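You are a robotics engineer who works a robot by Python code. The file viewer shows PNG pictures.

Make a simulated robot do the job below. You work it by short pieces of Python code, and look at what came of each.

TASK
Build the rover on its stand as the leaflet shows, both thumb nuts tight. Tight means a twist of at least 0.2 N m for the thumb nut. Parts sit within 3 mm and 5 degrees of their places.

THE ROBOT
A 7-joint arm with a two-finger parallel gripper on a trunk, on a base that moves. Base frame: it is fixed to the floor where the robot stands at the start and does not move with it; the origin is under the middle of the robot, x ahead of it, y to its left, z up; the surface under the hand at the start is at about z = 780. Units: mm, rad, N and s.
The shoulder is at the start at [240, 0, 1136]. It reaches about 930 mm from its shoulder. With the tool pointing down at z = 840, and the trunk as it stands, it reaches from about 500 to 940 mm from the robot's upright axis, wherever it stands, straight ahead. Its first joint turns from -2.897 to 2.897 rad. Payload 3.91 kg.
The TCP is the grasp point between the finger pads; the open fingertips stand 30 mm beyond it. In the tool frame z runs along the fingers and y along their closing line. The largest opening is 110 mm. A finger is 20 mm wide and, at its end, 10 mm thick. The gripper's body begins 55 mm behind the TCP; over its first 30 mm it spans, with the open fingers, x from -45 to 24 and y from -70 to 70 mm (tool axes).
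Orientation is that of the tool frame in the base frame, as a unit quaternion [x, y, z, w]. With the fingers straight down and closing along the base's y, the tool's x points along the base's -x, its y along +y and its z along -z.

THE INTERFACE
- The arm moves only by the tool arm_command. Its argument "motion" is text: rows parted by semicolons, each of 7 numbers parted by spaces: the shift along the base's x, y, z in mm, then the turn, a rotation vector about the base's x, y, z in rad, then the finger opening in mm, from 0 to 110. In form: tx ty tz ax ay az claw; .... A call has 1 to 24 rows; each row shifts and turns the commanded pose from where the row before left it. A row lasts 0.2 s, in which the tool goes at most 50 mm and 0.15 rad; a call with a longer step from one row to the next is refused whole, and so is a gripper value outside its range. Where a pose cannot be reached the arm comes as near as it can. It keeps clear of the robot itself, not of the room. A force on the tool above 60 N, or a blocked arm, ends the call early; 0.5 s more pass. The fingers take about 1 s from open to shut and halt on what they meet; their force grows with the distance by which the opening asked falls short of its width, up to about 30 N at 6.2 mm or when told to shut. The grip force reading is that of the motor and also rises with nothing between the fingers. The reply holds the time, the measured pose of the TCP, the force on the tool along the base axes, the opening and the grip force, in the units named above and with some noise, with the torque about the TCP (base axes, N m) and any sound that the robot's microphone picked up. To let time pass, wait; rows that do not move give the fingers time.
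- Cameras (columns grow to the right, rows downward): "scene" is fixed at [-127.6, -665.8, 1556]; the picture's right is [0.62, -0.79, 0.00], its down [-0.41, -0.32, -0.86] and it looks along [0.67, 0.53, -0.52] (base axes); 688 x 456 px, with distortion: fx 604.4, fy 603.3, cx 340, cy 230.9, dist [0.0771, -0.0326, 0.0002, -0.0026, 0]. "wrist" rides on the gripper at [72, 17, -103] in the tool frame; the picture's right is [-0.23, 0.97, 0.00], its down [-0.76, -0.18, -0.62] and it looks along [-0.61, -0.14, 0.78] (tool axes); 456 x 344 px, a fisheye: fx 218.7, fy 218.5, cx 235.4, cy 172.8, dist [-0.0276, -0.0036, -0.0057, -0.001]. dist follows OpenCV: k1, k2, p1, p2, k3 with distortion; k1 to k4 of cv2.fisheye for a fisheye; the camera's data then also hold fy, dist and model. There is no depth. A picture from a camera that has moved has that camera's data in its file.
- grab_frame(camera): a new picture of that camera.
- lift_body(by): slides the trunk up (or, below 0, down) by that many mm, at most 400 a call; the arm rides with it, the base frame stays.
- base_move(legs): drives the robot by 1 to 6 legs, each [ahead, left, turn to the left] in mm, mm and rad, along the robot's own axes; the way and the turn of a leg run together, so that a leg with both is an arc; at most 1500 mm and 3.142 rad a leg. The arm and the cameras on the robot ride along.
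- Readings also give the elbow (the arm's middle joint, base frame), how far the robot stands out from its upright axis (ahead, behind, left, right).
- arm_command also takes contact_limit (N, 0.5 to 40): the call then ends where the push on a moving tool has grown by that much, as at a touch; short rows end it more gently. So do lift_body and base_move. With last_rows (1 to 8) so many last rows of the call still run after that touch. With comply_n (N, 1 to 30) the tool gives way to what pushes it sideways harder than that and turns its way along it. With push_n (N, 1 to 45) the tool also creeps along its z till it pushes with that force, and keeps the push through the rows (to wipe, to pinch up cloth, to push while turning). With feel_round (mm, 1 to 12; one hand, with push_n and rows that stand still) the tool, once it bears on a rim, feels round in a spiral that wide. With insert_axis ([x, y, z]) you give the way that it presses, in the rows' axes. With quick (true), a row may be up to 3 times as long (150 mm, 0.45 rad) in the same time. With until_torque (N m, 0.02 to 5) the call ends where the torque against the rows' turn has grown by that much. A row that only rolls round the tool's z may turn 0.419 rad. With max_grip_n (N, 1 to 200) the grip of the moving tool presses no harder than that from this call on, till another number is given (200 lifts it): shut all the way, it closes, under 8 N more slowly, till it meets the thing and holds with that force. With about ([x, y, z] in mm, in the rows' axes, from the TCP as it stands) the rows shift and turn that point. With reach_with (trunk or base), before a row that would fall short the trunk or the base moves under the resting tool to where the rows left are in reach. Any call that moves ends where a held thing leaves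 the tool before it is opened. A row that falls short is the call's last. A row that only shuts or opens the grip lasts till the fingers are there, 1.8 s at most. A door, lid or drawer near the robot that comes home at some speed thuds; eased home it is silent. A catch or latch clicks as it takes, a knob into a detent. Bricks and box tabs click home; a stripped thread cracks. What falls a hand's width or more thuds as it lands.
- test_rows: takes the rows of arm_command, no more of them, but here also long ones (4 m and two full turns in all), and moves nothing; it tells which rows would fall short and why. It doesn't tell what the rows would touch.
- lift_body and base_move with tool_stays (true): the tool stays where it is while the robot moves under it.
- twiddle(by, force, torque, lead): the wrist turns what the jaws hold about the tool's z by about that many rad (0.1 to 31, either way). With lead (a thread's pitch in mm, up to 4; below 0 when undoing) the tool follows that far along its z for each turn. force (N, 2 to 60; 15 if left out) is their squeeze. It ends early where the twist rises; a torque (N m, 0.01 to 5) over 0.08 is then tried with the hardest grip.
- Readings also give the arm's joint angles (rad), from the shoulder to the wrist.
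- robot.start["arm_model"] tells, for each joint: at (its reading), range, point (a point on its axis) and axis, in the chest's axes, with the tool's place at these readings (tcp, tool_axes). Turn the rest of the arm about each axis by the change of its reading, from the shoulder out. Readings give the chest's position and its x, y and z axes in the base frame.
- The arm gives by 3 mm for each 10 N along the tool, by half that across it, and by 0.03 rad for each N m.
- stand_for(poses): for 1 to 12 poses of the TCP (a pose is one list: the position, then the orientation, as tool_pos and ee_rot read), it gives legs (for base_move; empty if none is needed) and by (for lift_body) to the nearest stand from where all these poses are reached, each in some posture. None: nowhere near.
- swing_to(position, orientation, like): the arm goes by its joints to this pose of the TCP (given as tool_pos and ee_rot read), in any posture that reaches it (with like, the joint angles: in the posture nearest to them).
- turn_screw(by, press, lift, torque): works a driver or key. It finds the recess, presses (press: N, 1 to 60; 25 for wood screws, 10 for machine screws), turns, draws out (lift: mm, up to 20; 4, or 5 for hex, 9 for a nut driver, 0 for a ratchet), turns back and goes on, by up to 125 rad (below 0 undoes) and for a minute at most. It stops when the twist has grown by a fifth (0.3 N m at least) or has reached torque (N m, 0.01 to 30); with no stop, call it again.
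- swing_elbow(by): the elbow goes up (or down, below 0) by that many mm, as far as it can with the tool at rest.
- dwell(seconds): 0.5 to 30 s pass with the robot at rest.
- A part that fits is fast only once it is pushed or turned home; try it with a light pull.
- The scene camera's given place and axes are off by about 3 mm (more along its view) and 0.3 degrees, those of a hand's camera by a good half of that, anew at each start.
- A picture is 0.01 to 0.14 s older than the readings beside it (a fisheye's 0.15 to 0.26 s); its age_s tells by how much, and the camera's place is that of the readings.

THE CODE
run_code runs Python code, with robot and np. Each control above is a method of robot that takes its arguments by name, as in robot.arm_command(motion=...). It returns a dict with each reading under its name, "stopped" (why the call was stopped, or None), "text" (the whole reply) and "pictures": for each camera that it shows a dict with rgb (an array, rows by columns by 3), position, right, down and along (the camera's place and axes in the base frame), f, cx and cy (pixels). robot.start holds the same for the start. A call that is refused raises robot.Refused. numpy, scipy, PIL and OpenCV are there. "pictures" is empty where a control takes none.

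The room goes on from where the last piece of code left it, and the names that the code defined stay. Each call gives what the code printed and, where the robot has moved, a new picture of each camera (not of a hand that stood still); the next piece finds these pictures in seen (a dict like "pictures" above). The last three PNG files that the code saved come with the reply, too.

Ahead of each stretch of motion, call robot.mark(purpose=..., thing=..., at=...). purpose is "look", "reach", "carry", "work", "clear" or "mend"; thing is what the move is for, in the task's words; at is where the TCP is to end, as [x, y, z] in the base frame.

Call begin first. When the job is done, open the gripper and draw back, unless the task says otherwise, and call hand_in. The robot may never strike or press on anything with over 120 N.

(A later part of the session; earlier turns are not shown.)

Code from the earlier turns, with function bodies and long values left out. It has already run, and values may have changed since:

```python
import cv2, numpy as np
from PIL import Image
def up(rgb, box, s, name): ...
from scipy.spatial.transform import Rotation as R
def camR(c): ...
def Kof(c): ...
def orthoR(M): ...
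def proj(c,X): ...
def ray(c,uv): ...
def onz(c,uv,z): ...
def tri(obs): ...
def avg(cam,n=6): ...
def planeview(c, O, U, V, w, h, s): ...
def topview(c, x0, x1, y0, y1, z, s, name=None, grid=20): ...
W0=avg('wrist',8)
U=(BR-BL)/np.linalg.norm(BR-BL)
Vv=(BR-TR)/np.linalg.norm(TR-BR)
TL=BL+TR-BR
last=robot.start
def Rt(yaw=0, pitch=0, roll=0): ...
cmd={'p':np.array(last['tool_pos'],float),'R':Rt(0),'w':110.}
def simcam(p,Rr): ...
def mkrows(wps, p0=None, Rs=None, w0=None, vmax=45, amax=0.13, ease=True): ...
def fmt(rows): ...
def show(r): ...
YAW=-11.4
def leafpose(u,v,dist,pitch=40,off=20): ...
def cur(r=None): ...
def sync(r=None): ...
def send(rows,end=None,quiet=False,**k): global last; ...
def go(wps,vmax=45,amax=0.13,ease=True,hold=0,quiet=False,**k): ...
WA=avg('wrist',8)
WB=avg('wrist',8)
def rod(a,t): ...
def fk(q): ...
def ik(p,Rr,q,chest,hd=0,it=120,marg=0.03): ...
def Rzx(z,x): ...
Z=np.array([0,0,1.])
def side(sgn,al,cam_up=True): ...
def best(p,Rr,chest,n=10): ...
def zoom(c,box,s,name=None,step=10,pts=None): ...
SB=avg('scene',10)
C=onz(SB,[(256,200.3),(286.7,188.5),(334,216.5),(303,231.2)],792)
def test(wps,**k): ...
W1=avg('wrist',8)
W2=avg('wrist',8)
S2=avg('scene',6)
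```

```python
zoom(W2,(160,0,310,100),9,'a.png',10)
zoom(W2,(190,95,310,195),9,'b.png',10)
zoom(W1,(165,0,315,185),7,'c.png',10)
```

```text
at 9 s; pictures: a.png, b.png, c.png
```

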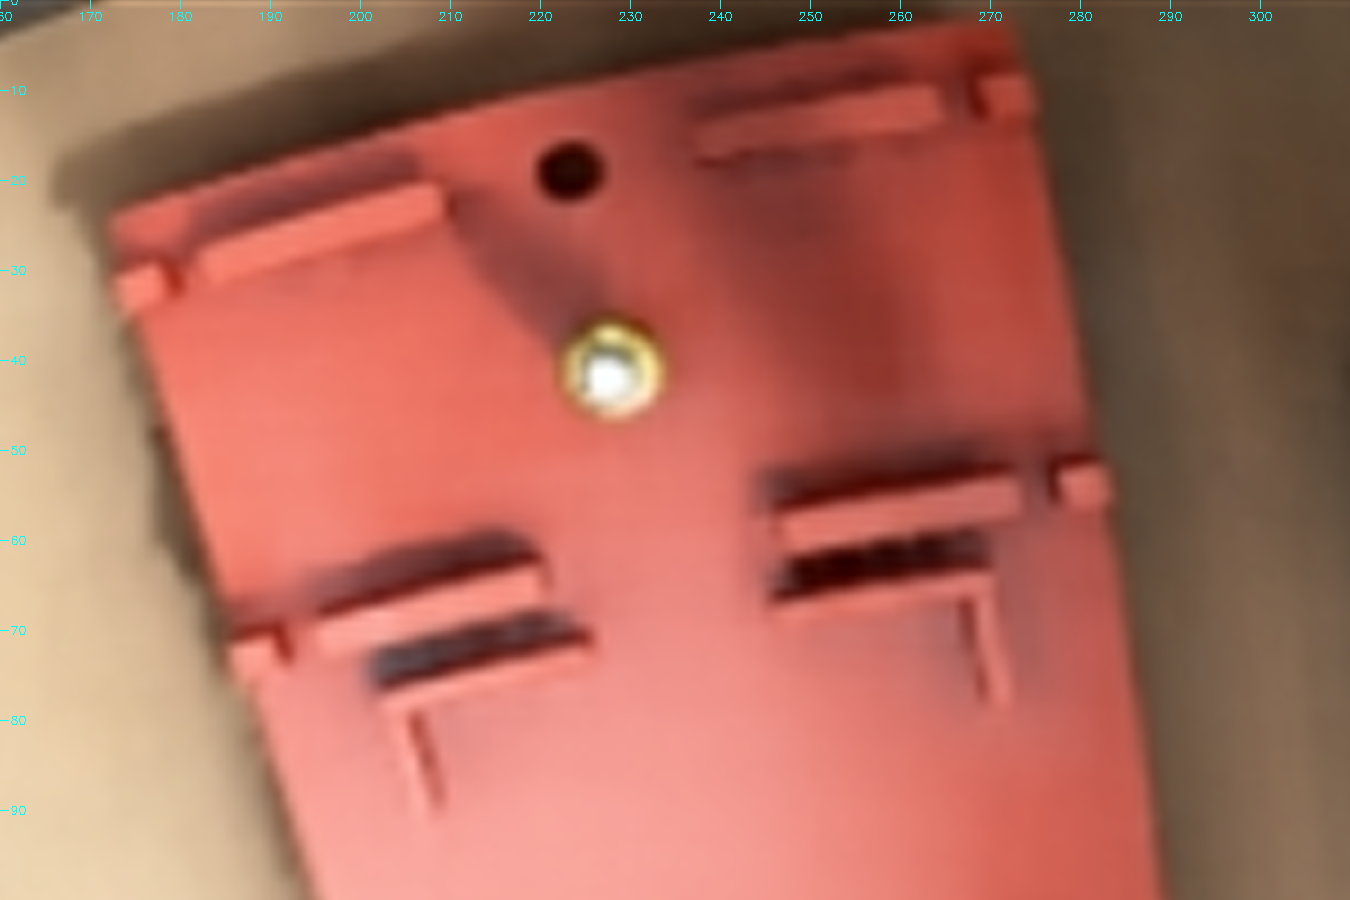

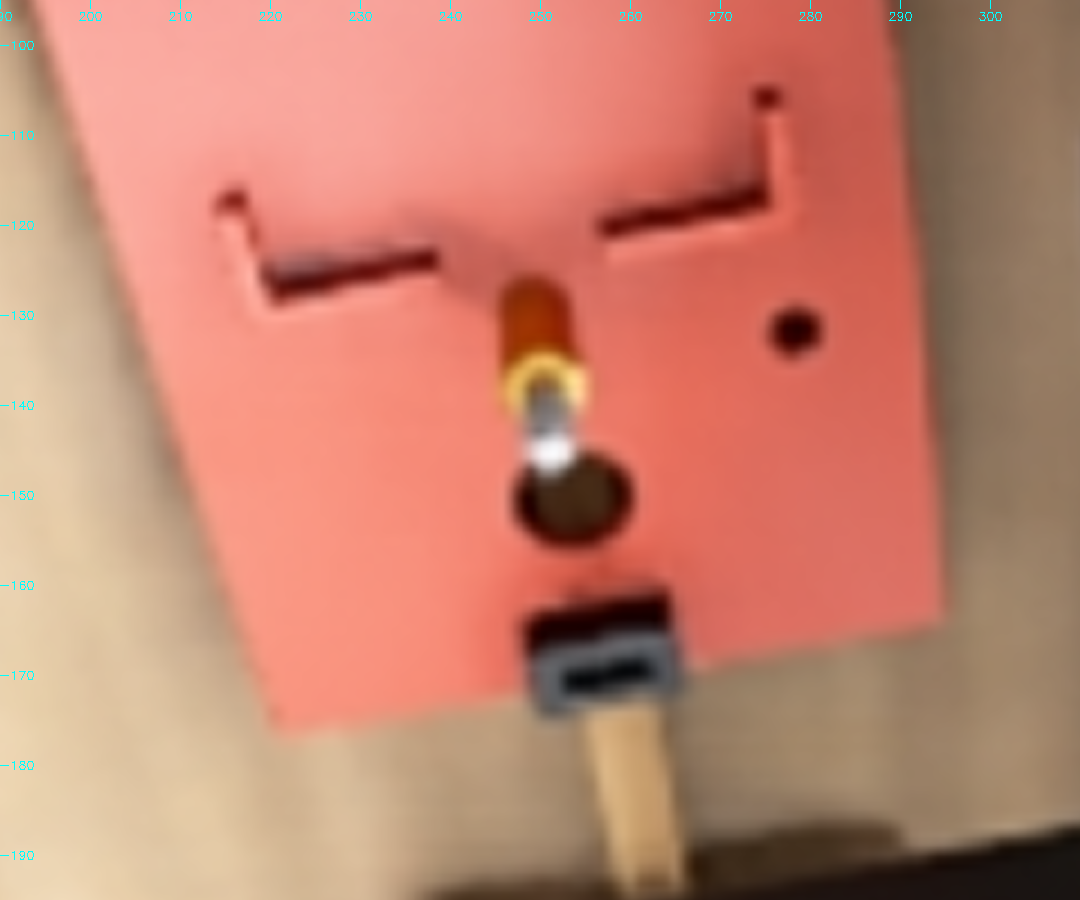

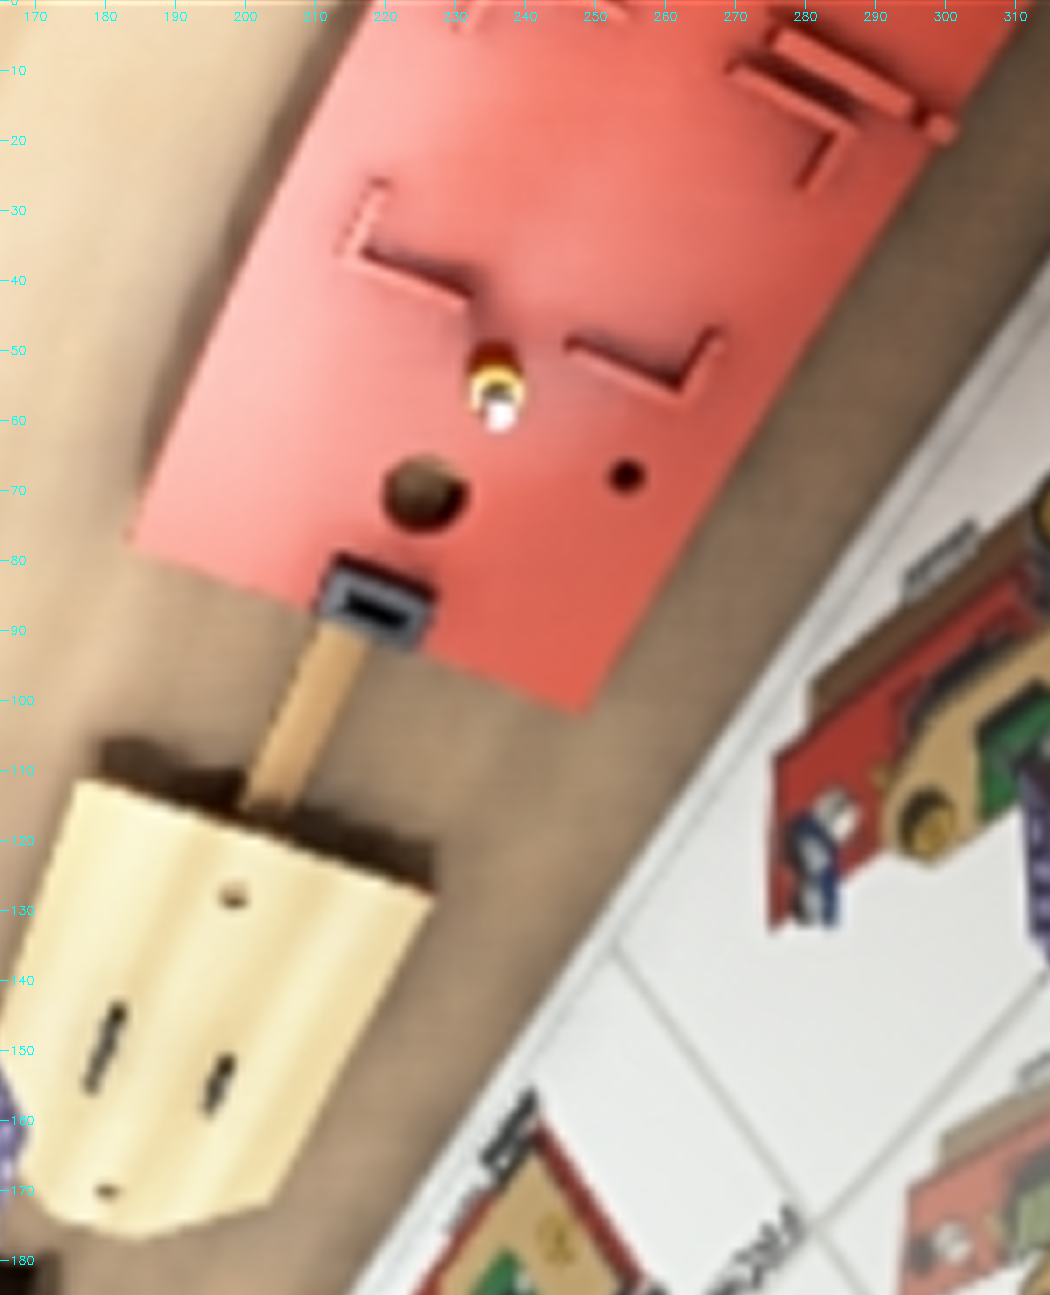

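```python
zoom(W1,(60,35,140,150),9,'a.png',10)
zoom(W2,(125,125,185,185),12,'b.png',10)
zoom(W2,(295,95,355,155),12,'c.png',10)
# leaflet patch matches
def mask_w(uv):
    uv=np.atleast_2d(uv); m=MASK[np.clip(uv[:,1].round().astype(int),0,343),np.clip(uv[:,0].round().astype(int),0,455)]
    return (m>0)&(uv[:,0]>2)&(uv[:,0]<453)&(uv[:,1]>1)
MASK=np.zeros((344,456),np.uint8); cv2.circle(MASK,(235,173),222,255,-1)
cv2.fillPoly(MASK,[np.array([(0,344),(0,220),(98,212),(125,165),(157,138),(172,160),(160,207),(335,180),(308,135),(308,105),(330,106),(385,166),(400,172),(456,170),(456,344)])],0)
def gray(a): return cv2.cvtColor(a,cv2.COLOR_RGB2GRAY).astype(np.float32)
def patchmatch(ca,cb,O,Uu,Vw,half=14,s=2,srch=9):
    A=gray(planeview(ca,O-Uu*half-Vw*half,Uu,Vw,2*half,2*half,s)); h=half+srch
    B=gray(planeview(cb,O-Uu*h-Vw*h,Uu,Vw,2*h,2*h,s))
    A=cv2.GaussianBlur(A,(0,0),1.5);B=cv2.GaussianBlur(B,(0,0),1.5)
    m=cv2.matchTemplate(B,A,cv2.TM_CCOEFF_NORMED); j,i=np.unravel_index(m.argmax(),m.shape)
    if not(0<i<m.shape[1]-1 and 0<j<m.shape[0]-1): return None
    di=.5*(m[j,i-1]-m[j,i+1])/(m[j,i-1]-2*m[j,i]+m[j,i+1]); dj=.5*(m[j-1,i]-m[j+1,i])/(m[j-1,i]-2*m[j,i]+m[j+1,i])
    return O+Uu*((i+di)/s-srch)+Vw*((j+dj)/s-srch),m[j,i]
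VIEWS={'S':S2,'W0':W0,'WA':WA,'WB':WB,'W1':W1,'W2':W2}
OBS={}
Lg=cv2.GaussianBlur(gray(planeview(S2,TL,U,Vv,422,301,1)),(0,0),1.5)
cs=cv2.goodFeaturesToTrack(Lg,70,0.03,20,blockSize=11).reshape(-1,2)
for k,(u,v) in enumerate(cs):
    if not(15<u<407 and 15<v<286): continue
    O=TL+U*u+Vv*v; corners=[O+U*a+Vv*b for a in(-17,0,17) for b in (-17,0,17)]
    vis=[n for n in ('WB','WA','W1','W2','W0') if mask_w(proj(VIEWS[n],corners)).all()]
    if not vis: continue
    o={vis[0]:proj(VIEWS[vis[0]],O)[0]}
    for n in vis[1:]+['S']:
        m=patchmatch(VIEWS[vis[0]],VIEWS[n],O,U,Vv)
        if m and m[1]>0.88: o[n]=proj(VIEWS[n],m[0])[0]
    if len(o)>1: OBS['L%d'%k]=o
print(len(OBS),{n:sum(n in o for o in OBS.values()) for n in VIEWS})
```

```text
38 {'S': 10, 'W0': 0, 'WA': 33, 'WB': 26, 'W1': 5, 'W2': 2}
at 9 s; pictures: a.png, b.png, c.png
```

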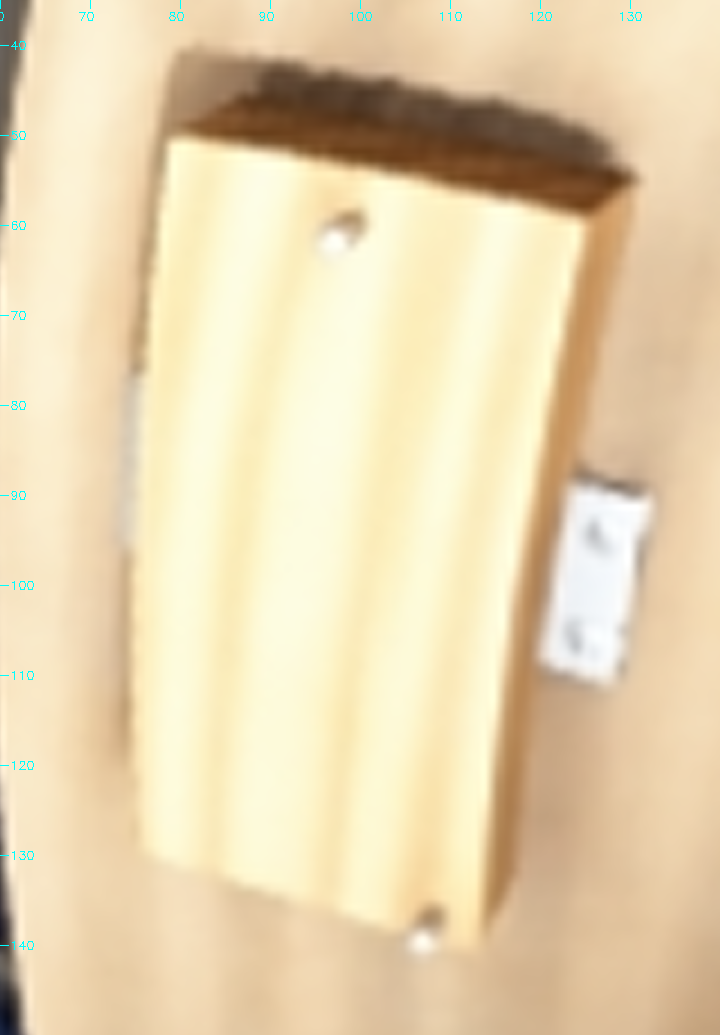

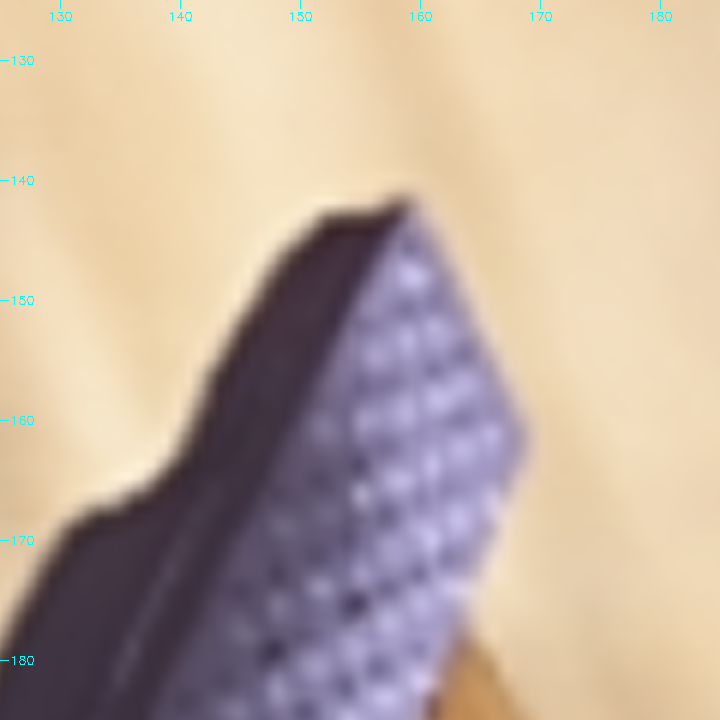

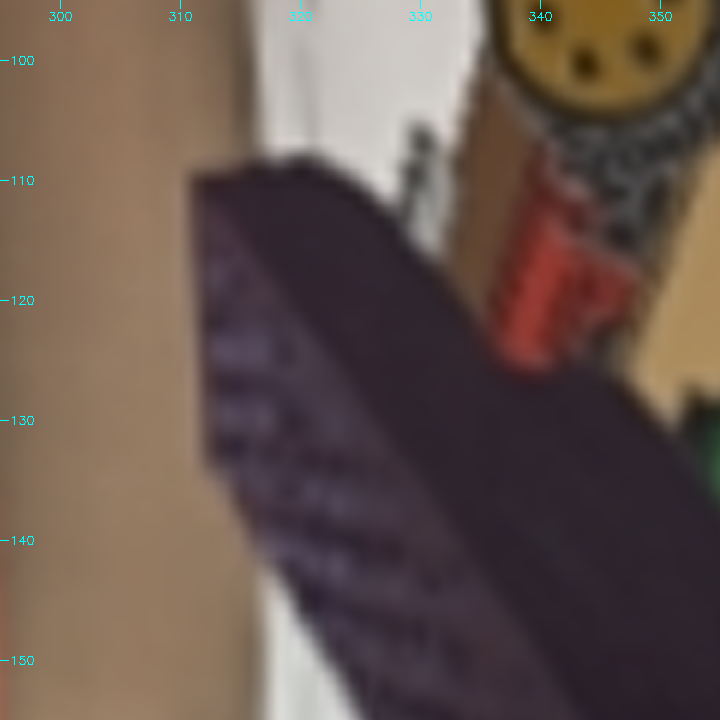

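```python
from scipy.optimize import least_squares
OBS.update({
'ch_hr':{'W2':(223.4,19.0),'S':(273.1,195.4)},'ch_sr':{'W2':(227.7,41.7),'S':(278.1,187.5),'W0':(445.3,170.3)},
'ch_nr':{'W2':(172.0,24.1),'S':(255.6,200.9)},
'ch_hf':{'W2':(278.3,131.8),'W1':(254.4,68.0),'S':(315.6,210.9),'W0':(418.2,172.3)},
'ch_sf':{'W2':(251.1,145.2),'W1':(236.1,59.0),'S':(302.8,201.5)},
'ch_cas':{'W2':(253.8,150.2),'W1':(225.7,70.4)},'ch_sock':{'W2':(257.3,169.9),'W1':(218.6,87.1)},
'ch_nf':{'W2':(220.7,177.3),'W1':(182.9,77.9),'S':(302.8,230.2),'W0':(417.8,150.2)},
'ch_ff':{'W2':(295.1,164.0),'W1':(248.6,102.4),'S':(333.8,216.4),'W0':(405.8,176.6)},
'dk_nr':{'W1':(176.0,111.1),'S':(320.4,238.5),'W0':(404.6,151.6)},'dk_fr':{'W1':(227.3,128.1),'S':(346.3,226.2)},
'dk_hr':{'W1':(198.3,127.9),'S':(338,234.9),'W0':(395.7,164.2)},'dk_hf':{'W1':(180.3,170.1),'S':(368.3,252.9)},
'st_nf':{'S':(283.3,283.1),'W0':(399.2,85.3),'W1':(75.8,129.7)},'st_ff':{'S':(313.3,268.6),'W0':(392.3,118.5),'W1':(113.3,141)},
'st_nr':{'S':(241.5,253.2),'W0':(435.3,95.3),'W1':(78.6,50.3)},'st_fr':{'S':(271.5,240),'W0':(428.3,123.8),'W1':(125.2,59.3)},
'st_frb':{'W1':(130.7,54.8)},'st_nfb':{'S':(283.3,291.3),'W0':(394.3,81.8)},
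'pin_f':{'S':(308.3,265),'W1':(107,139.3),'W0':(397,116.8)},'pin_r':{'S':(259,244.6),'W1':(97.2,61.8),'W0':(432.5,110)},
'nut2':{'S':(343.6,293.6),'W0':(355.3,110.8),'W1':(110.5,173.3)},'nut1':{'S':(208.8,220.8),'W2':(75.8,81)},
})
FING=[((10,-55,30),(159.2,140.8)),((-10,-55,30),(169.3,161.7)),((10,55,30),(310.6,109.3)),((-10,55,30),(312,133.3))]
CAL={'w':np.zeros(6),'s':np.zeros(6)}
def corr(c,d=None,extra=None):
    if c.get('fixed'): return c
    d=CAL['w' if c['model']=='fisheye' else 's'] if d is None else d
    if extra is not None: d=d+extra
    M=orthoR(camR(c)); o=dict(c); o['position']=c['position']+M@d[:3]; M=M@R.from_rotvec(d[3:]).as_matrix()
    o['right'],o['down'],o['along']=M.T; o['fixed']=True; return o
TOOLCAM=simcam([0,0,0],R.identity())
print(proj(TOOLCAM,[f[0] for f in FING]))
def BA(sig=0.35,vs=(0.4,0.0012),fing=0.0,verbose=True):
    names=[k for k,o in OBS.items() if len(o)>1]; wv=[n for n in VIEWS if VIEWS[n]['model']=='fisheye']
    X0=np.array([tri([(corr(VIEWS[n]),uv) for n,uv in OBS[k].items()])[0] for k in names])
    idx={n:[i for i,k in enumerate(names) if n in OBS[k]] for n in VIEWS}; uvs={n:np.array([OBS[names[i]][n] for i in idx[n]],float) for n in VIEWS}
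    sc=np.r_[1,1,1,.002,.002,.002]
    def cams(x):
        return {n:corr(VIEWS[n],x[:6]*sc,x[12+6*wv.index(n):18+6*wv.index(n)]*sc) if n in wv else corr(VIEWS[n],x[6:12]*sc) for n in VIEWS}
    def f(x,det=False):
        X=x[12+6*len(wv):].reshape(-1,3); C=cams(x); res=[];D={}
        for n in VIEWS:
            if idx[n]:
                e=proj(C[n],X[idx[n]])-uvs[n]; res.append(e.ravel()/sig); D[n]=e
        if det: return D
        res.append(x[:6]*sc/np.r_[1.5,1.5,1.5,.003,.003,.003]); res.append(x[6:12]*sc/np.r_[3,3,5,.005,.005,.005])
        res.append((x[12:12+6*len(wv)].reshape(-1,6)*sc/np.r_[[vs[0]]*3,[vs[1]]*3]).ravel())
        if fing: res.append((proj(corr(TOOLCAM,x[:6]*sc),[a for a,b in FING])-[b for a,b in FING]).ravel()*fing)
        return np.concatenate(res)
    x0=np.r_[CAL['w']/sc,CAL['s']/sc,np.zeros(6*len(wv)),X0.ravel()]
    s=least_squares(f,x0,loss='soft_l1',max_nfev=30); x=s.x
    CAL['w']=x[:6]*sc; CAL['s']=x[6:12]*sc
    cov=np.linalg.inv(s.jac.T@s.jac)
    print('w',x[:3],np.degrees(CAL['w'][3:]),'sd',np.sqrt(np.diag(cov))[:3],np.degrees(np.sqrt(np.diag(cov))[3:6]*.002)); print('s',x[6:9],np.degrees(CAL['s'][3:]))
    D=f(x,True)
    for n in D:
        k=np.abs(D[n]).max(1).argmax(); print(n,len(D[n]),'rms %.2f'%np.sqrt((D[n]**2).mean()),'worst',names[idx[n][k]],D[n][k], x[12+6*wv.index(n):18+6*wv.index(n)] if n in wv else '')
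    X=dict(zip(names,x[12+6*len(wv):].reshape(-1,3)))
    if verbose:
        for k in names:
            if k[0]!='L': print(k,X[k])
    return X,cams(x)
PX,CC=BA()
print(proj(corr(TOOLCAM),[f[0] for f in FING]))
```

```text
[[159.16 140.93]
 [169.24 162.28]
 [310.95 109.54]
 [312.47 134.7 ]]
w [ 1.13  0.71 -3.83] [-0.05 -0.08  0.14] sd [0.94 1.41 0.9 ] [0.15 0.1  0.12]
s [-0.13  1.79  0.01] [-0.09  0.05 -0.11]
S 30 rms 0.18 worst pin_r [0.15 0.55] 
W0 14 rms 0.30 worst ch_ff [0.13 0.85] [-0.03  0.15  0.03 -0.28 -0.14  0.22]
WA 33 rms 0.03 worst L30 [0.02 0.12] [-0.03 -0.22 -0.15  0.25  0.05 -0.34]
WB 26 rms 0.03 worst L30 [-0.03 -0.13] [ 0.01  0.14  0.12 -0.15 -0.01  0.24]
W1 22 rms 0.13 worst ch_ff [-0.33 -0.21] [-0.02 -0.13 -0.61  0.39 -0.14  0.22]
W2 12 rms 0.12 worst L69 [-0.35 -0.04] [ 0.14  0.1   0.28 -0.24  0.13 -0.19]
ch_hr [893.31 359.44 797.03]
ch_sr [889.17 336.75 830.48]
ch_nr [845.29 379.05 794.12]
ch_hf [899.69 216.84 796.16]
ch_sf [868.97 232.58 831.18]
ch_cas [863.52 202.77 794.45]
ch_sock [859.17 180.49 805.78]
ch_nf [807.94 180.63 796.03]
ch_ff [907.18 162.34 795.76]
dk_nr [804.9  123.36 794.97]
dk_fr [888.6  109.15 795.23]
dk_hr [843.51  99.49 795.27]
dk_hf [823.8   -3.74 795.44]
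st_nf [612.05  63.43 801.76]
st_ff [693.89  49.26 801.32]
st_nr [638.42 215.89 801.13]
st_fr [721.94 201.48 801.09]
st_nfb [611.45  64.59 780.15]
pin_f [686.27  58.05 809.86]
pin_r [678.83 199.45 809.21]
nut2 [669.13 -52.4  792.67]
nut1 [700.35 395.6  792.86]
[[159.74 140.77]
 [169.62 161.61]
 [307.76 109.61]
 [309.52 134.2 ]]
at 9 s; pictures: none, as the robot has not moved
```

```python
PX,CC=BA(fing=2.0)
print(proj(corr(TOOLCAM),[f[0] for f in FING]))
for a,b in [('ch_nf','ch_ff'),('ch_nf','ch_nr'),('ch_hr','ch_hf'),('pin_r','pin_f'),('ch_sr','ch_sf'),('dk_hr','dk_hf'),('st_nr','st_nf'),('st_fr','st_ff'),('st_nr','st_fr')]:
    d=PX[b]-PX[a]; print(a,b,round(np.linalg.norm(d[:2]),2),round(np.degrees(np.arctan2(d[1],d[0])),2))
```

```text
w [ 0.2   0.69 -2.03] [0.01 0.03 0.14] sd [0.52 0.44 0.72] [0.14 0.09 0.1 ]
s [ 0.04  1.36 -1.13] [-0.14  0.07 -0.12]
S 30 rms 0.19 worst nut2 [-0.13  0.56] 
W0 14 rms 0.31 worst ch_ff [0.1  0.88] [-0.06  0.14  0.05 -0.28 -0.28  0.19]
WA 33 rms 0.04 worst L31 [-0.04 -0.14] [ 0.   -0.44 -0.24  0.4   0.17 -0.38]
WB 26 rms 0.04 worst L8 [-0.01 -0.13] [-0.08 -0.1  -0.07  0.12 -0.01  0.08]
W1 22 rms 0.12 worst ch_ff [-0.37 -0.21] [ 0.06 -0.02 -1.73  0.24 -0.01  0.31]
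W2 12 rms 0.10 worst L69 [-0.23 -0.03] [ 0.64  0.2   0.07 -0.28  0.38 -0.09]
ch_hr [893.01 358.6  796.28]
ch_sr [888.84 335.97 829.81]
ch_nr [845.08 378.11 793.37]
ch_hf [899.62 216.27 795.3 ]
ch_sf [868.83 232.   830.34]
ch_cas [863.46 202.21 793.58]
ch_sock [859.11 179.82 804.71]
ch_nf [807.93 180.02 795.09]
ch_ff [907.15 161.78 794.89]
dk_nr [804.89 122.75 794.14]
dk_fr [888.72 108.49 794.29]
dk_hr [843.57  98.87 794.4 ]
dk_hf [824.01  -4.4  794.53]
st_nf [612.22  62.82 800.9 ]
st_ff [694.02  48.64 800.46]
st_nr [638.36 215.19 800.44]
st_fr [721.83 200.83 800.35]
st_nfb [611.7   64.18 779.09]
pin_f [686.39  57.43 809.02]
pin_r [678.75 198.77 808.5 ]
nut2 [669.41 -52.98 791.68]
nut1 [700.46 394.52 791.87]
[[159.67 140.63]
 [169.63 161.73]
 [309.4  109.24]
 [311.05 134.08]]
ch_nf ch_ff 100.88 -10.41
ch_nf ch_nr 201.55 79.38
ch_hr ch_hf 142.48 -87.34
pin_r pin_f 141.54 -86.9
ch_sr ch_sf 105.87 -100.9
dk_hr dk_hf 105.1 -100.72
st_nr st_nf 154.6 -99.74
st_fr st_ff 154.71 -100.36
st_nr st_fr 84.7 -9.76
at 9 s; pictures: none, as the robot has not moved
```

```python
for i in range(6):
    r=robot.grab_frame(camera='wrist'); c=r['pictures']['wrist']
    print(r.get('time'),r.get('tool_pos'),r.get('ee_rot'),c['position'],np.round(c['along'],4).tolist(),c['age_s'])
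print(W2['position'],W2['along'].round(4).tolist(), r['text'])
def rview(c,O,ex,ey,x0,x1,y0,y1,s,name=None,grid=10,marks=None):
    # plane picture in a local frame: right=+ex, up=+ey
    O=np.array(O,float)
    im=planeview(c,O+ex*x0+ey*y1,ex,-ey,x1-x0,y1-y0,s).copy()
    if grid:
        for x in np.arange(np.ceil(x0/grid)*grid,x1,grid):
            i=int(round((x-x0)*s)); cv2.line(im,(i,0),(i,8),(0,255,255),1); cv2.putText(im,'%d'%x,(i-10,20),0,0.4,(0,255,255),1)
            for y in np.arange(np.ceil(y0/grid)*grid,y1,grid): cv2.circle(im,(i,int(round((y1-y)*s))),1,(0,255,255),-1)
        for y in np.arange(np.ceil(y0/grid)*grid,y1,grid):
            j=int(round((y1-y)*s)); cv2.line(im,(0,j),(8,j),(0,255,255),1); cv2.putText(im,'%d'%y,(10,j+4),0,0.4,(0,255,255),1)
    for m in (marks or []):
        m=np.array(m,float); pts=np.c_[(m[:,0]-x0)*s,(y1-m[:,1])*s].round().astype(np.int32)
        if len(pts)==1: cv2.drawMarker(im,tuple(map(int,pts[0])),(0,255,0),cv2.MARKER_CROSS,11,1)
        else: cv2.polylines(im,[pts],True,(0,255,0),1)
    if name: Image.fromarray(im).save(name)
    return im
def frame(yawdeg):
    b=np.array([np.cos(np.radians(yawdeg)),np.sin(np.radians(yawdeg)),0]); return np.cross(b,Z),b
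a1,a2=frame(-10.6)
Oc=np.array([876,270,794.5])
rview(CC['W2'],Oc,a1,a2,-110,110,-60,60,6.5,'a.png')
rview(CC['W2'],Oc+[0,0,7],a1,a2,-110,0,-60,60,9,'b.png')
```

```text
None None None [ 897.9  345.1 1019.2] [-0.243, -0.5728, -0.7829] 0.216
None None None [ 897.9  345.1 1019.2] [-0.243, -0.5728, -0.7829] 0.216
None None None [ 897.9  345.1 1019.2] [-0.243, -0.5728, -0.7829] 0.216
None None None [ 897.9  345.1 1019.2] [-0.243, -0.5728, -0.7829] 0.216
None None None [ 897.9  345.1 1019.2] [-0.243, -0.5728, -0.7829] 0.216
None None None [ 897.9  345.1 1019.2] [-0.243, -0.5728, -0.7829] 0.216
[ 897.9  345.1 1019.2] [-0.243, -0.5728, -0.7829] taken
at 9 s; pictures: a.png, b.png
```

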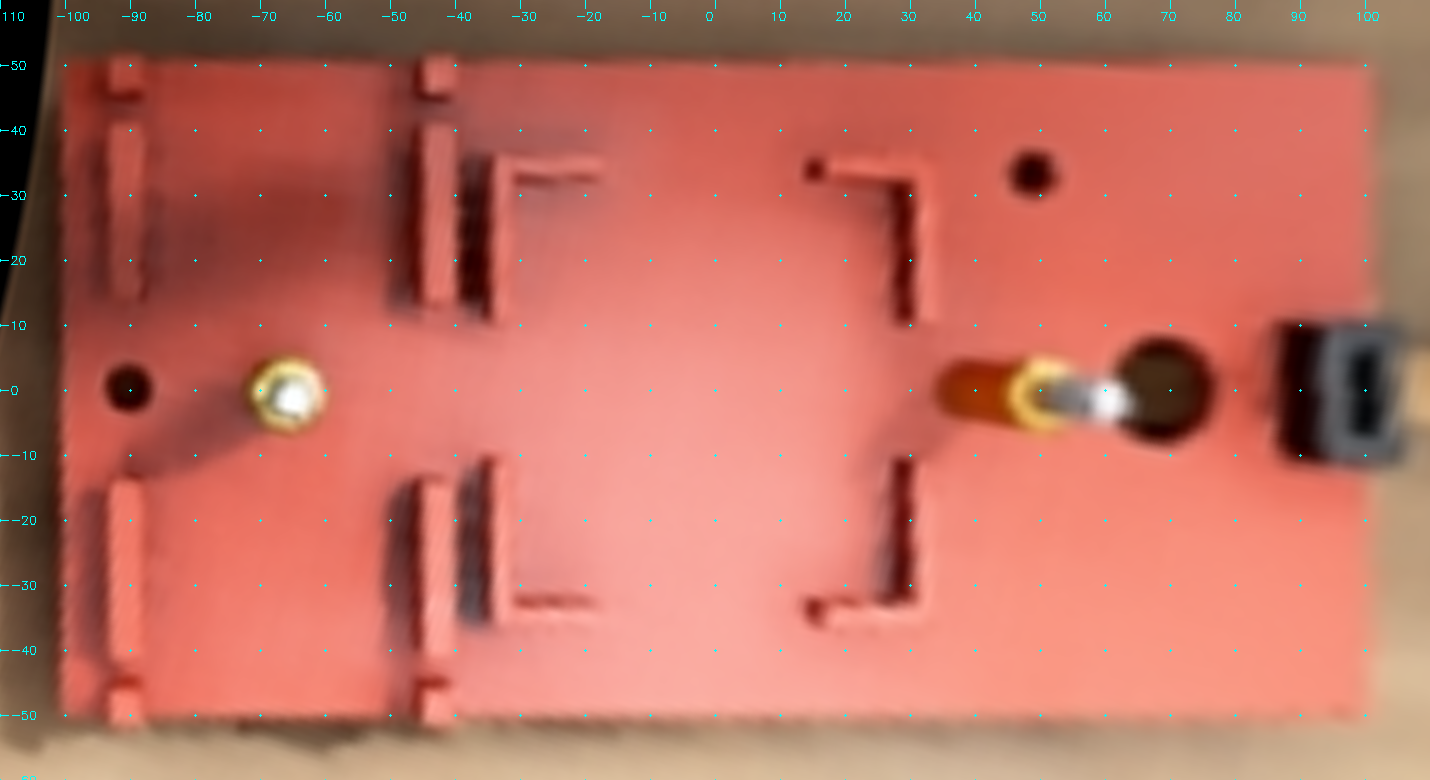

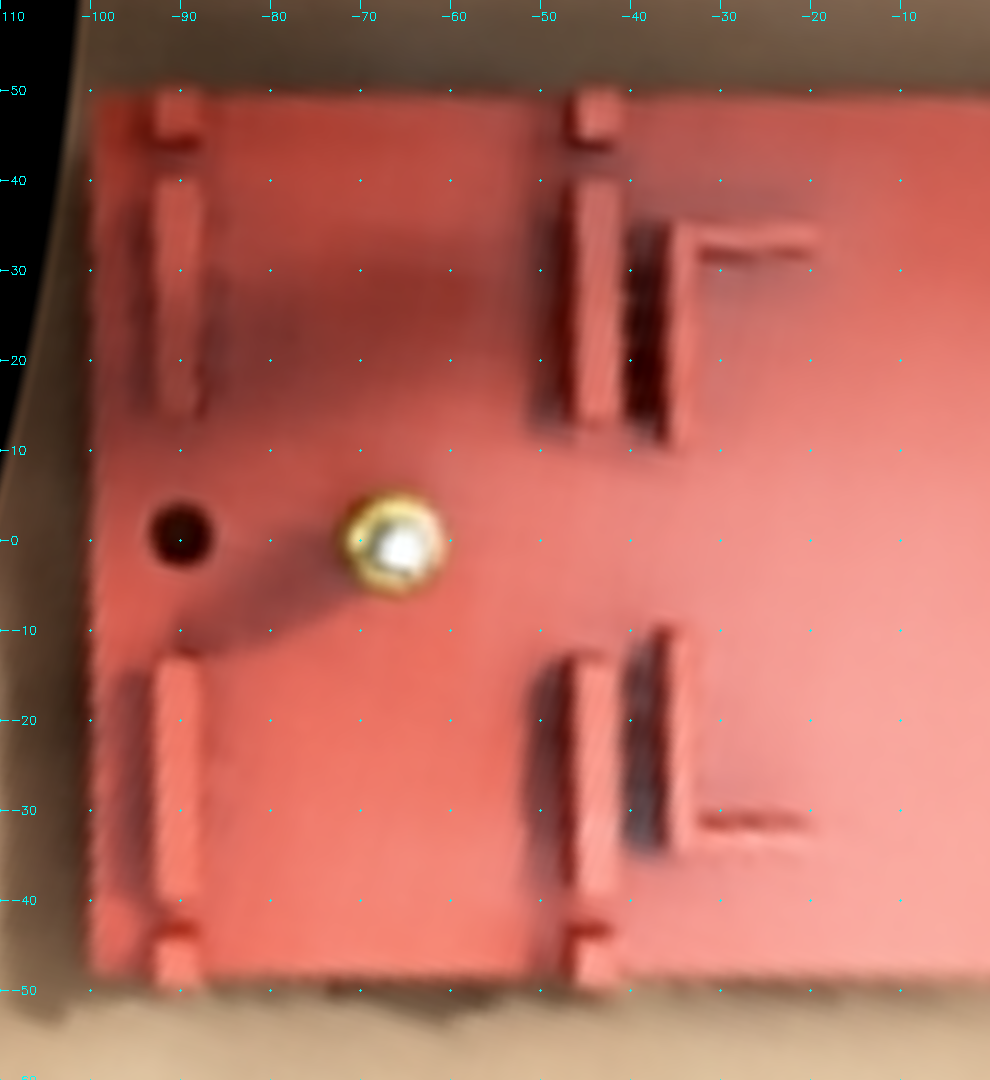

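```python
def look(n=6,scene=False,t=0.5):
    global last
    last=robot.dwell(seconds=t); w=avg('wrist',n); w['tp'],w['tR']=cur(); w['width']=last['width']
    print('look at',last['tool_pos'],last['ee_rot'],'F',last['contact_force'],'T',last['ft_torque'],'w',last['width'],'cmd-err',cur()[0]-cmd['p'],np.degrees((cur()[1]*cmd['R'].inv()).as_rotvec()))
    return (w,avg('scene',n)) if scene else w
def blob(c,uv,r=6,dark=True,ch=None):
    g=c['rgb'].astype(float); g=g.mean(2) if ch is None else g[...,ch]
    u,v=uv
    for it in range(4):
        j,i=np.mgrid[max(0,int(v-r-2)):min(g.shape[0],int(v+r+3)),max(0,int(u-r-2)):min(g.shape[1],int(u+r+3))]; a=g[j,i]; d=np.hypot(i-u,j-v)
        bg=np.median(a[(d>r-1)&(d<r+1)]); w=(bg-a) if dark else (a-bg); w=w*(d<=r); w=np.clip(w-0.25*w.max(),0,None)
        u,v=(w*i).sum()/w.sum(),(w*j).sum()/w.sum()
    return np.array([u,v])
W2b=look()
print(W2b['position'],W2['position'],W2b['along'].round(4).tolist())
for uv in [(223.4,19.0),(278.3,131.8)]:
    print(blob(W2,uv,6,ch=0),blob(W2b,uv,6,ch=0), onz(corr(W2b),blob(W2b,uv,6,ch=0),795))
rview(corr(W2b),Oc,a1,a2,-110,110,-60,60,6.5,'a.png',marks=[[(-100,-50),(100,-50),(100,50),(-100,50)]]);
```

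```text
look at [870.2, 275.6, 916.5] [0.765, 0.644, 0.001, 0.0] F [0.2, -0.4, 0.0] T [0.0, 0.02, -0.01] w 109.9 cmd-err [0.2 0.6 1.5] [ 0.07 -0.09  0.18]
[ 898.   344.8 1019.5] [ 897.9  345.1 1019.2] [-0.2428, -0.573, -0.7828]
[223.33  19.1 ] [224.19  19.61] [[892.72 358.06 795.  ]]
[278.39 131.75] [279.06 132.26] [[899.8  215.57 795.  ]]
at 9 s; pictures: scene, wrist, a.png
```

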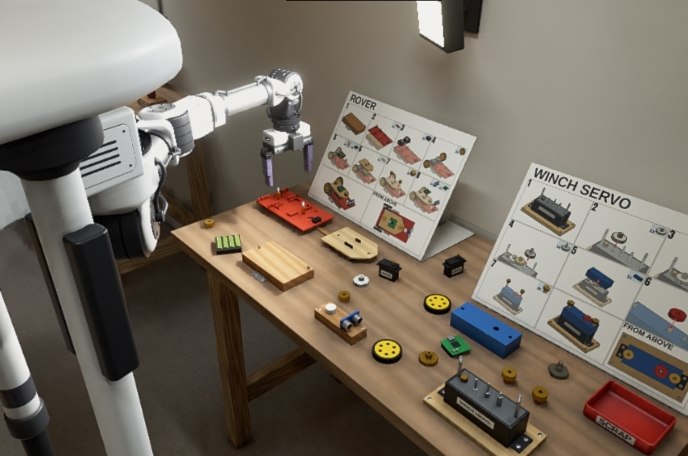

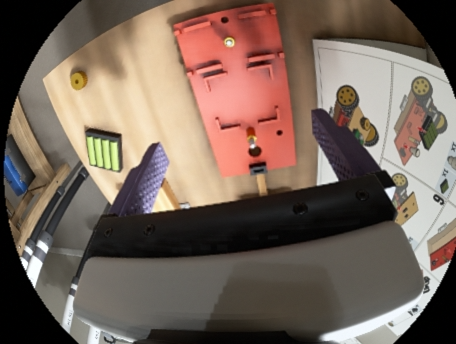

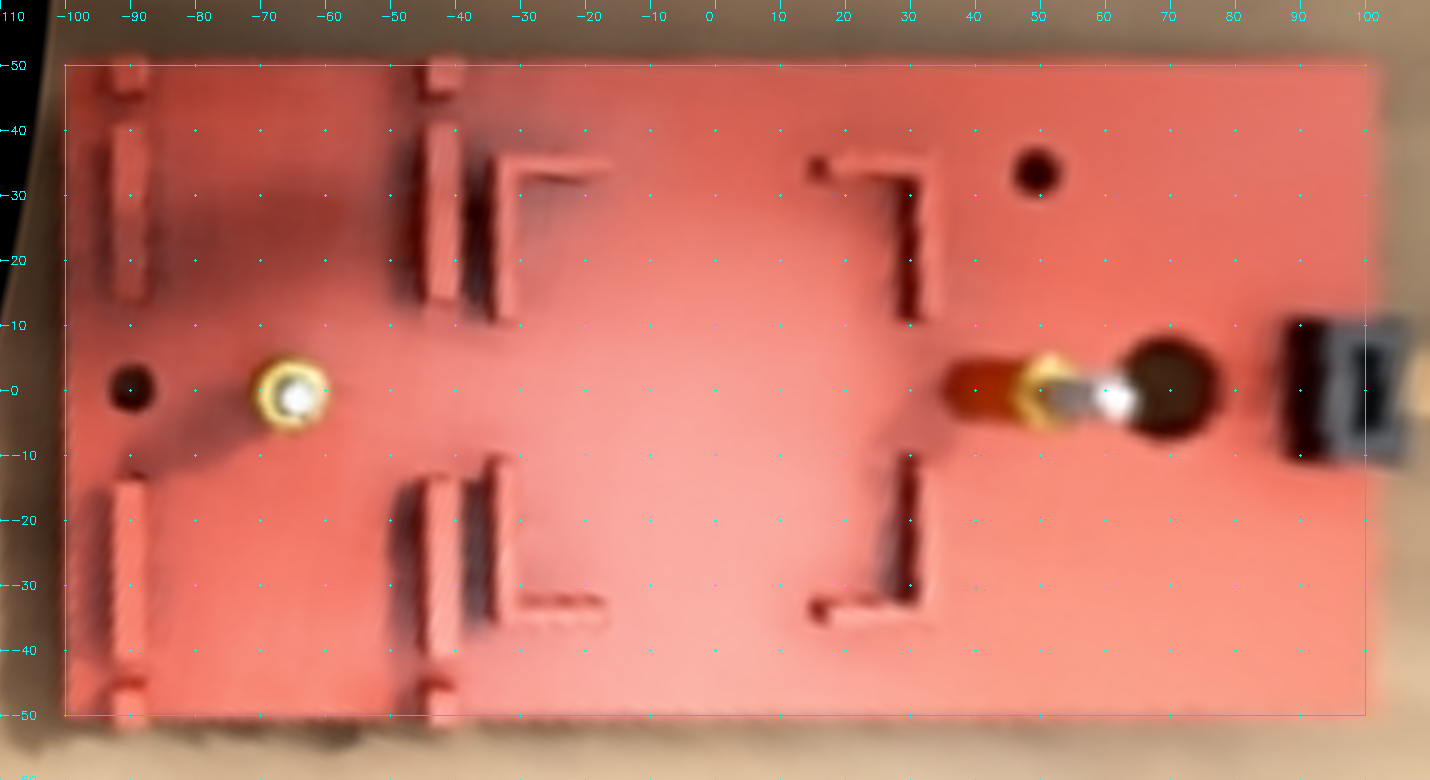

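```python
Oc=Oc+1.0*a1+0.6*a2
g=Oc-9*a1; g[2]=813.8
robot.mark(purpose='reach',thing='chassis',at=list(g))
go([(g+[0,0,16],Rt(-100.6),110)],vmax=35)
go([(g,None,110)],vmax=8,contact_limit=6)
W3=look()
zoom(W3,(100,0,400,215),4.5,'a.png',20);
print(onz(corr(W3),blob(W3,proj(corr(W3),PX['ch_hf'])[0],9,ch=0),795))
rview(corr(W3),Oc,a1,a2,-110,70,-70,70,6.5,'b.png',marks=[[(-100,-50),(100,-50),(100,50),(-100,50)]]);
```

```text
t 10.5 pos [880.9, 277.3, 830.5] rot [0.769, 0.639, -0.001, 0.0] F [0.4, -0.7, 0.4] T [-0.02, 0.0, -0.01] w 109.9 g 0.1 | stopped: None
   > joints allow a turn about the tool's z of: [1.047, -4.887]
t 11.6 pos [878.8, 277.8, 815.1] rot [0.769, 0.639, -0.001, 0.0] F [0.3, -0.8, -0.5] T [-0.02, 0.0, -0.01] w 109.9 g 0.1 | stopped: None
   > joints allow a turn about the tool's z of: [1.047, -4.887]
look at [878.7, 278.1, 815.4] [0.769, 0.639, -0.001, 0.0] F [0.3, 0.3, 0.3] T [-0.01, 0.02, 0.02] w 109.9 cmd-err [0.64 0.35 1.6 ] [-0.07  0.09  0.05]
[[903.07 194.16 795.  ]]
at 12 s; pictures: scene, wrist, a.png, b.png
```

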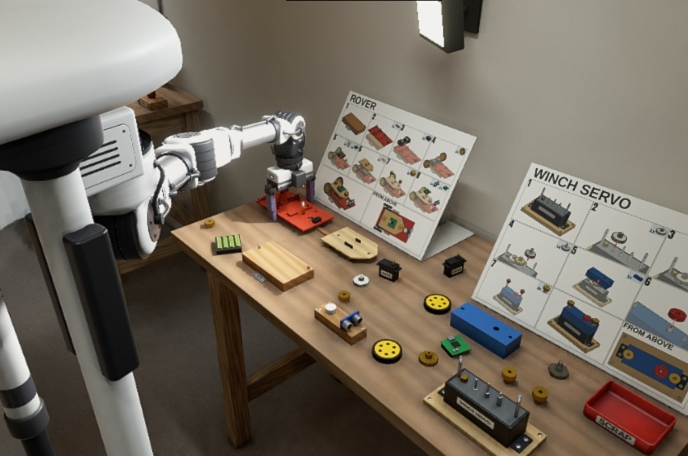

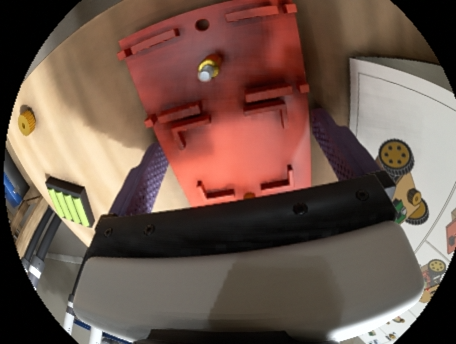

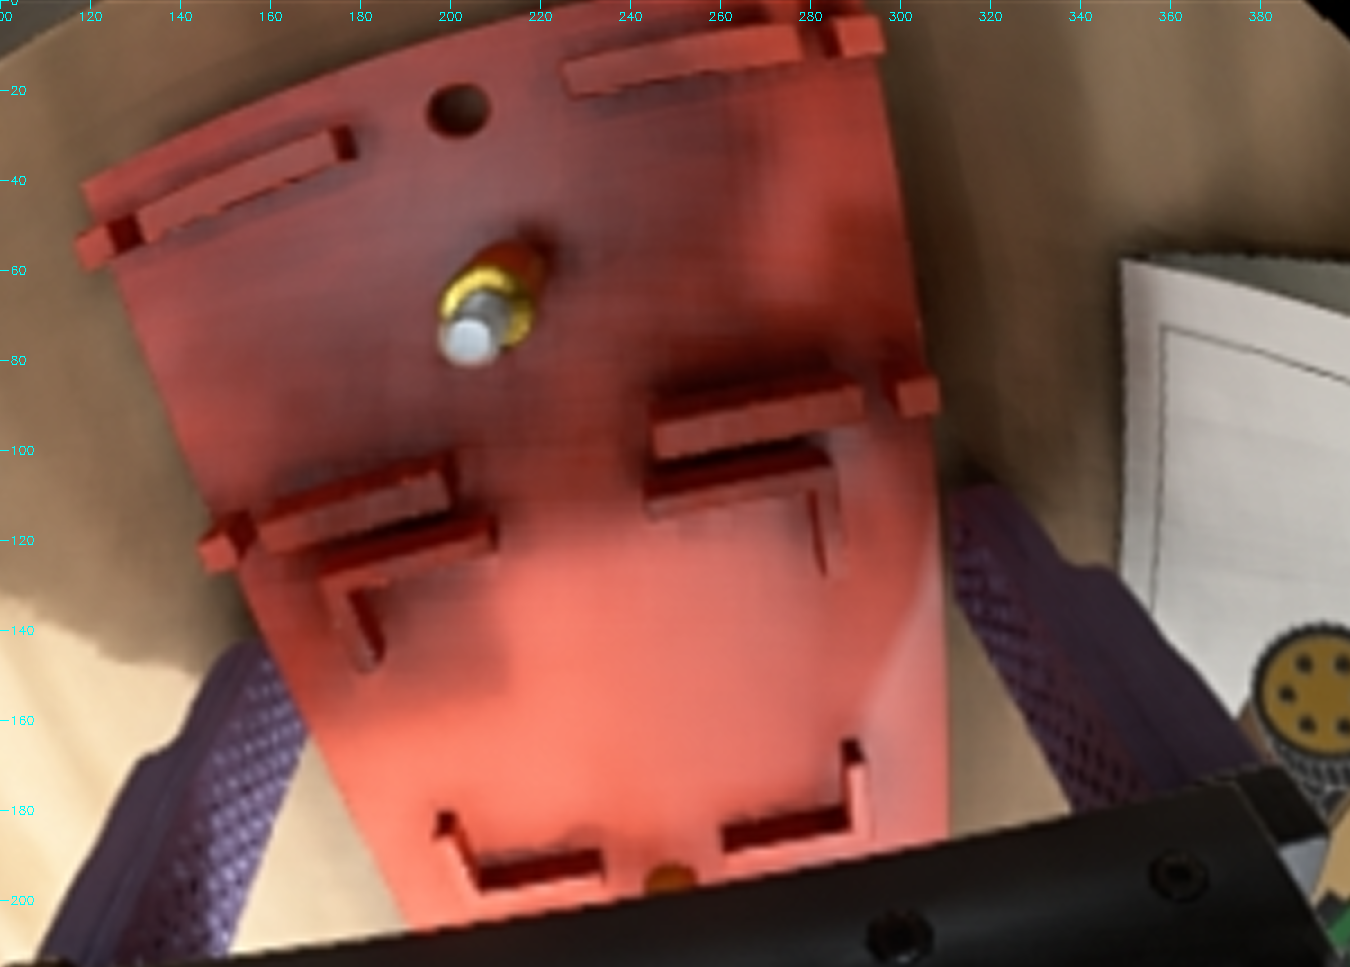

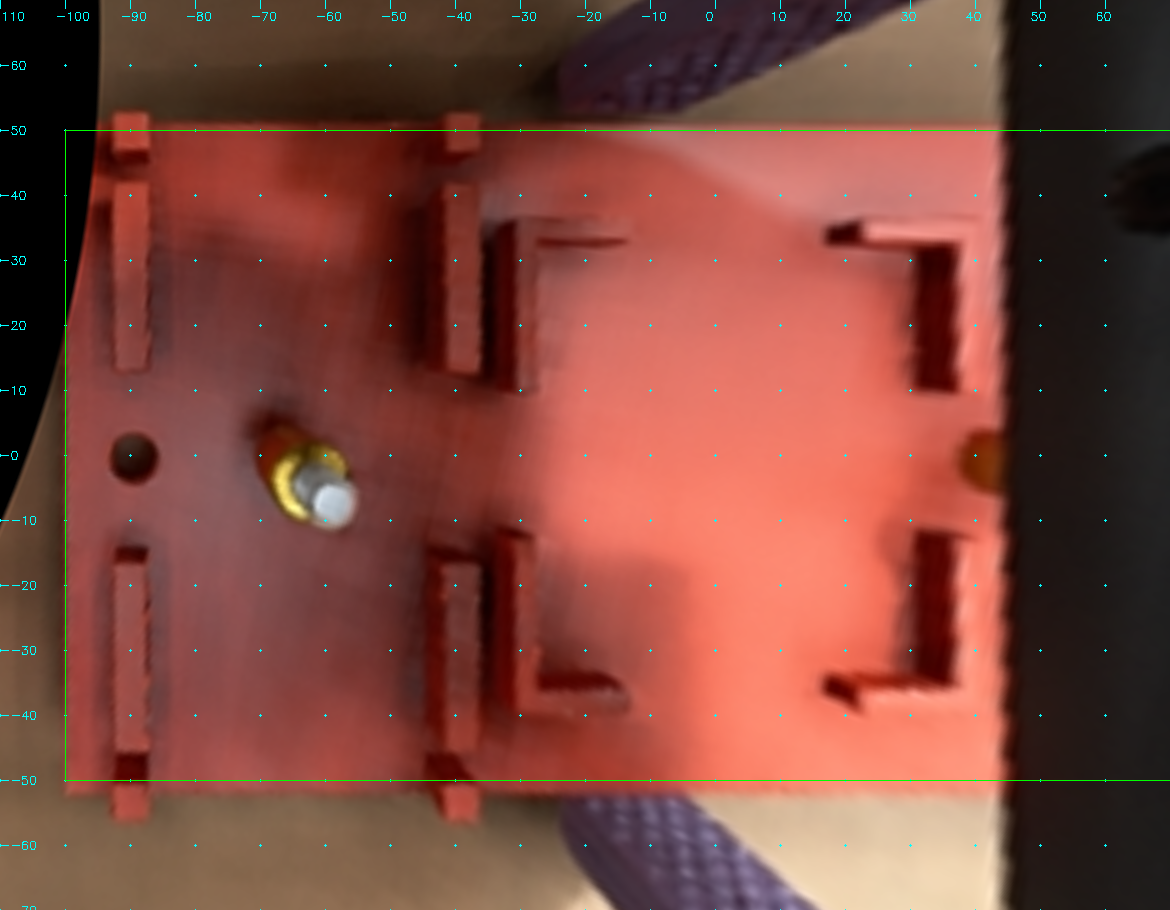

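```python
def grip(w,hold=0,**k):
    rows=[np.r_[np.zeros(6),w]]*(1+hold)
    return send(rows,(cmd['p'],cmd['R'],w),**k)
grip(88)
W4=look()
rview(corr(W4),Oc+[0,0,3],a1,a2,-110,60,-60,60,8,'a.png',marks=[[(-100,-50),(100,-50),(100,50),(-100,50)]]);
```

```text
t 12.9 pos [878.8, 278.1, 815.5] rot [0.769, 0.639, -0.001, 0.0] F [-0.1, -0.9, 0.0] T [0.04, 0.01, 0.03] w 99.4 g 30.3 | stopped: None
   > mean force: [-0.04, -0.12, -0.06]
   > joints allow a turn about the tool's z of: [1.047, -4.887]
look at [878.8, 278.1, 815.5] [0.769, 0.639, -0.001, 0.0] F [0.2, -0.1, -0.4] T [0.0, 0.06, 0.0] w 99.3 cmd-err [0.74 0.35 1.7 ] [-0.07  0.09  0.05]
at 13 s; pictures: scene, wrist, a.png
```

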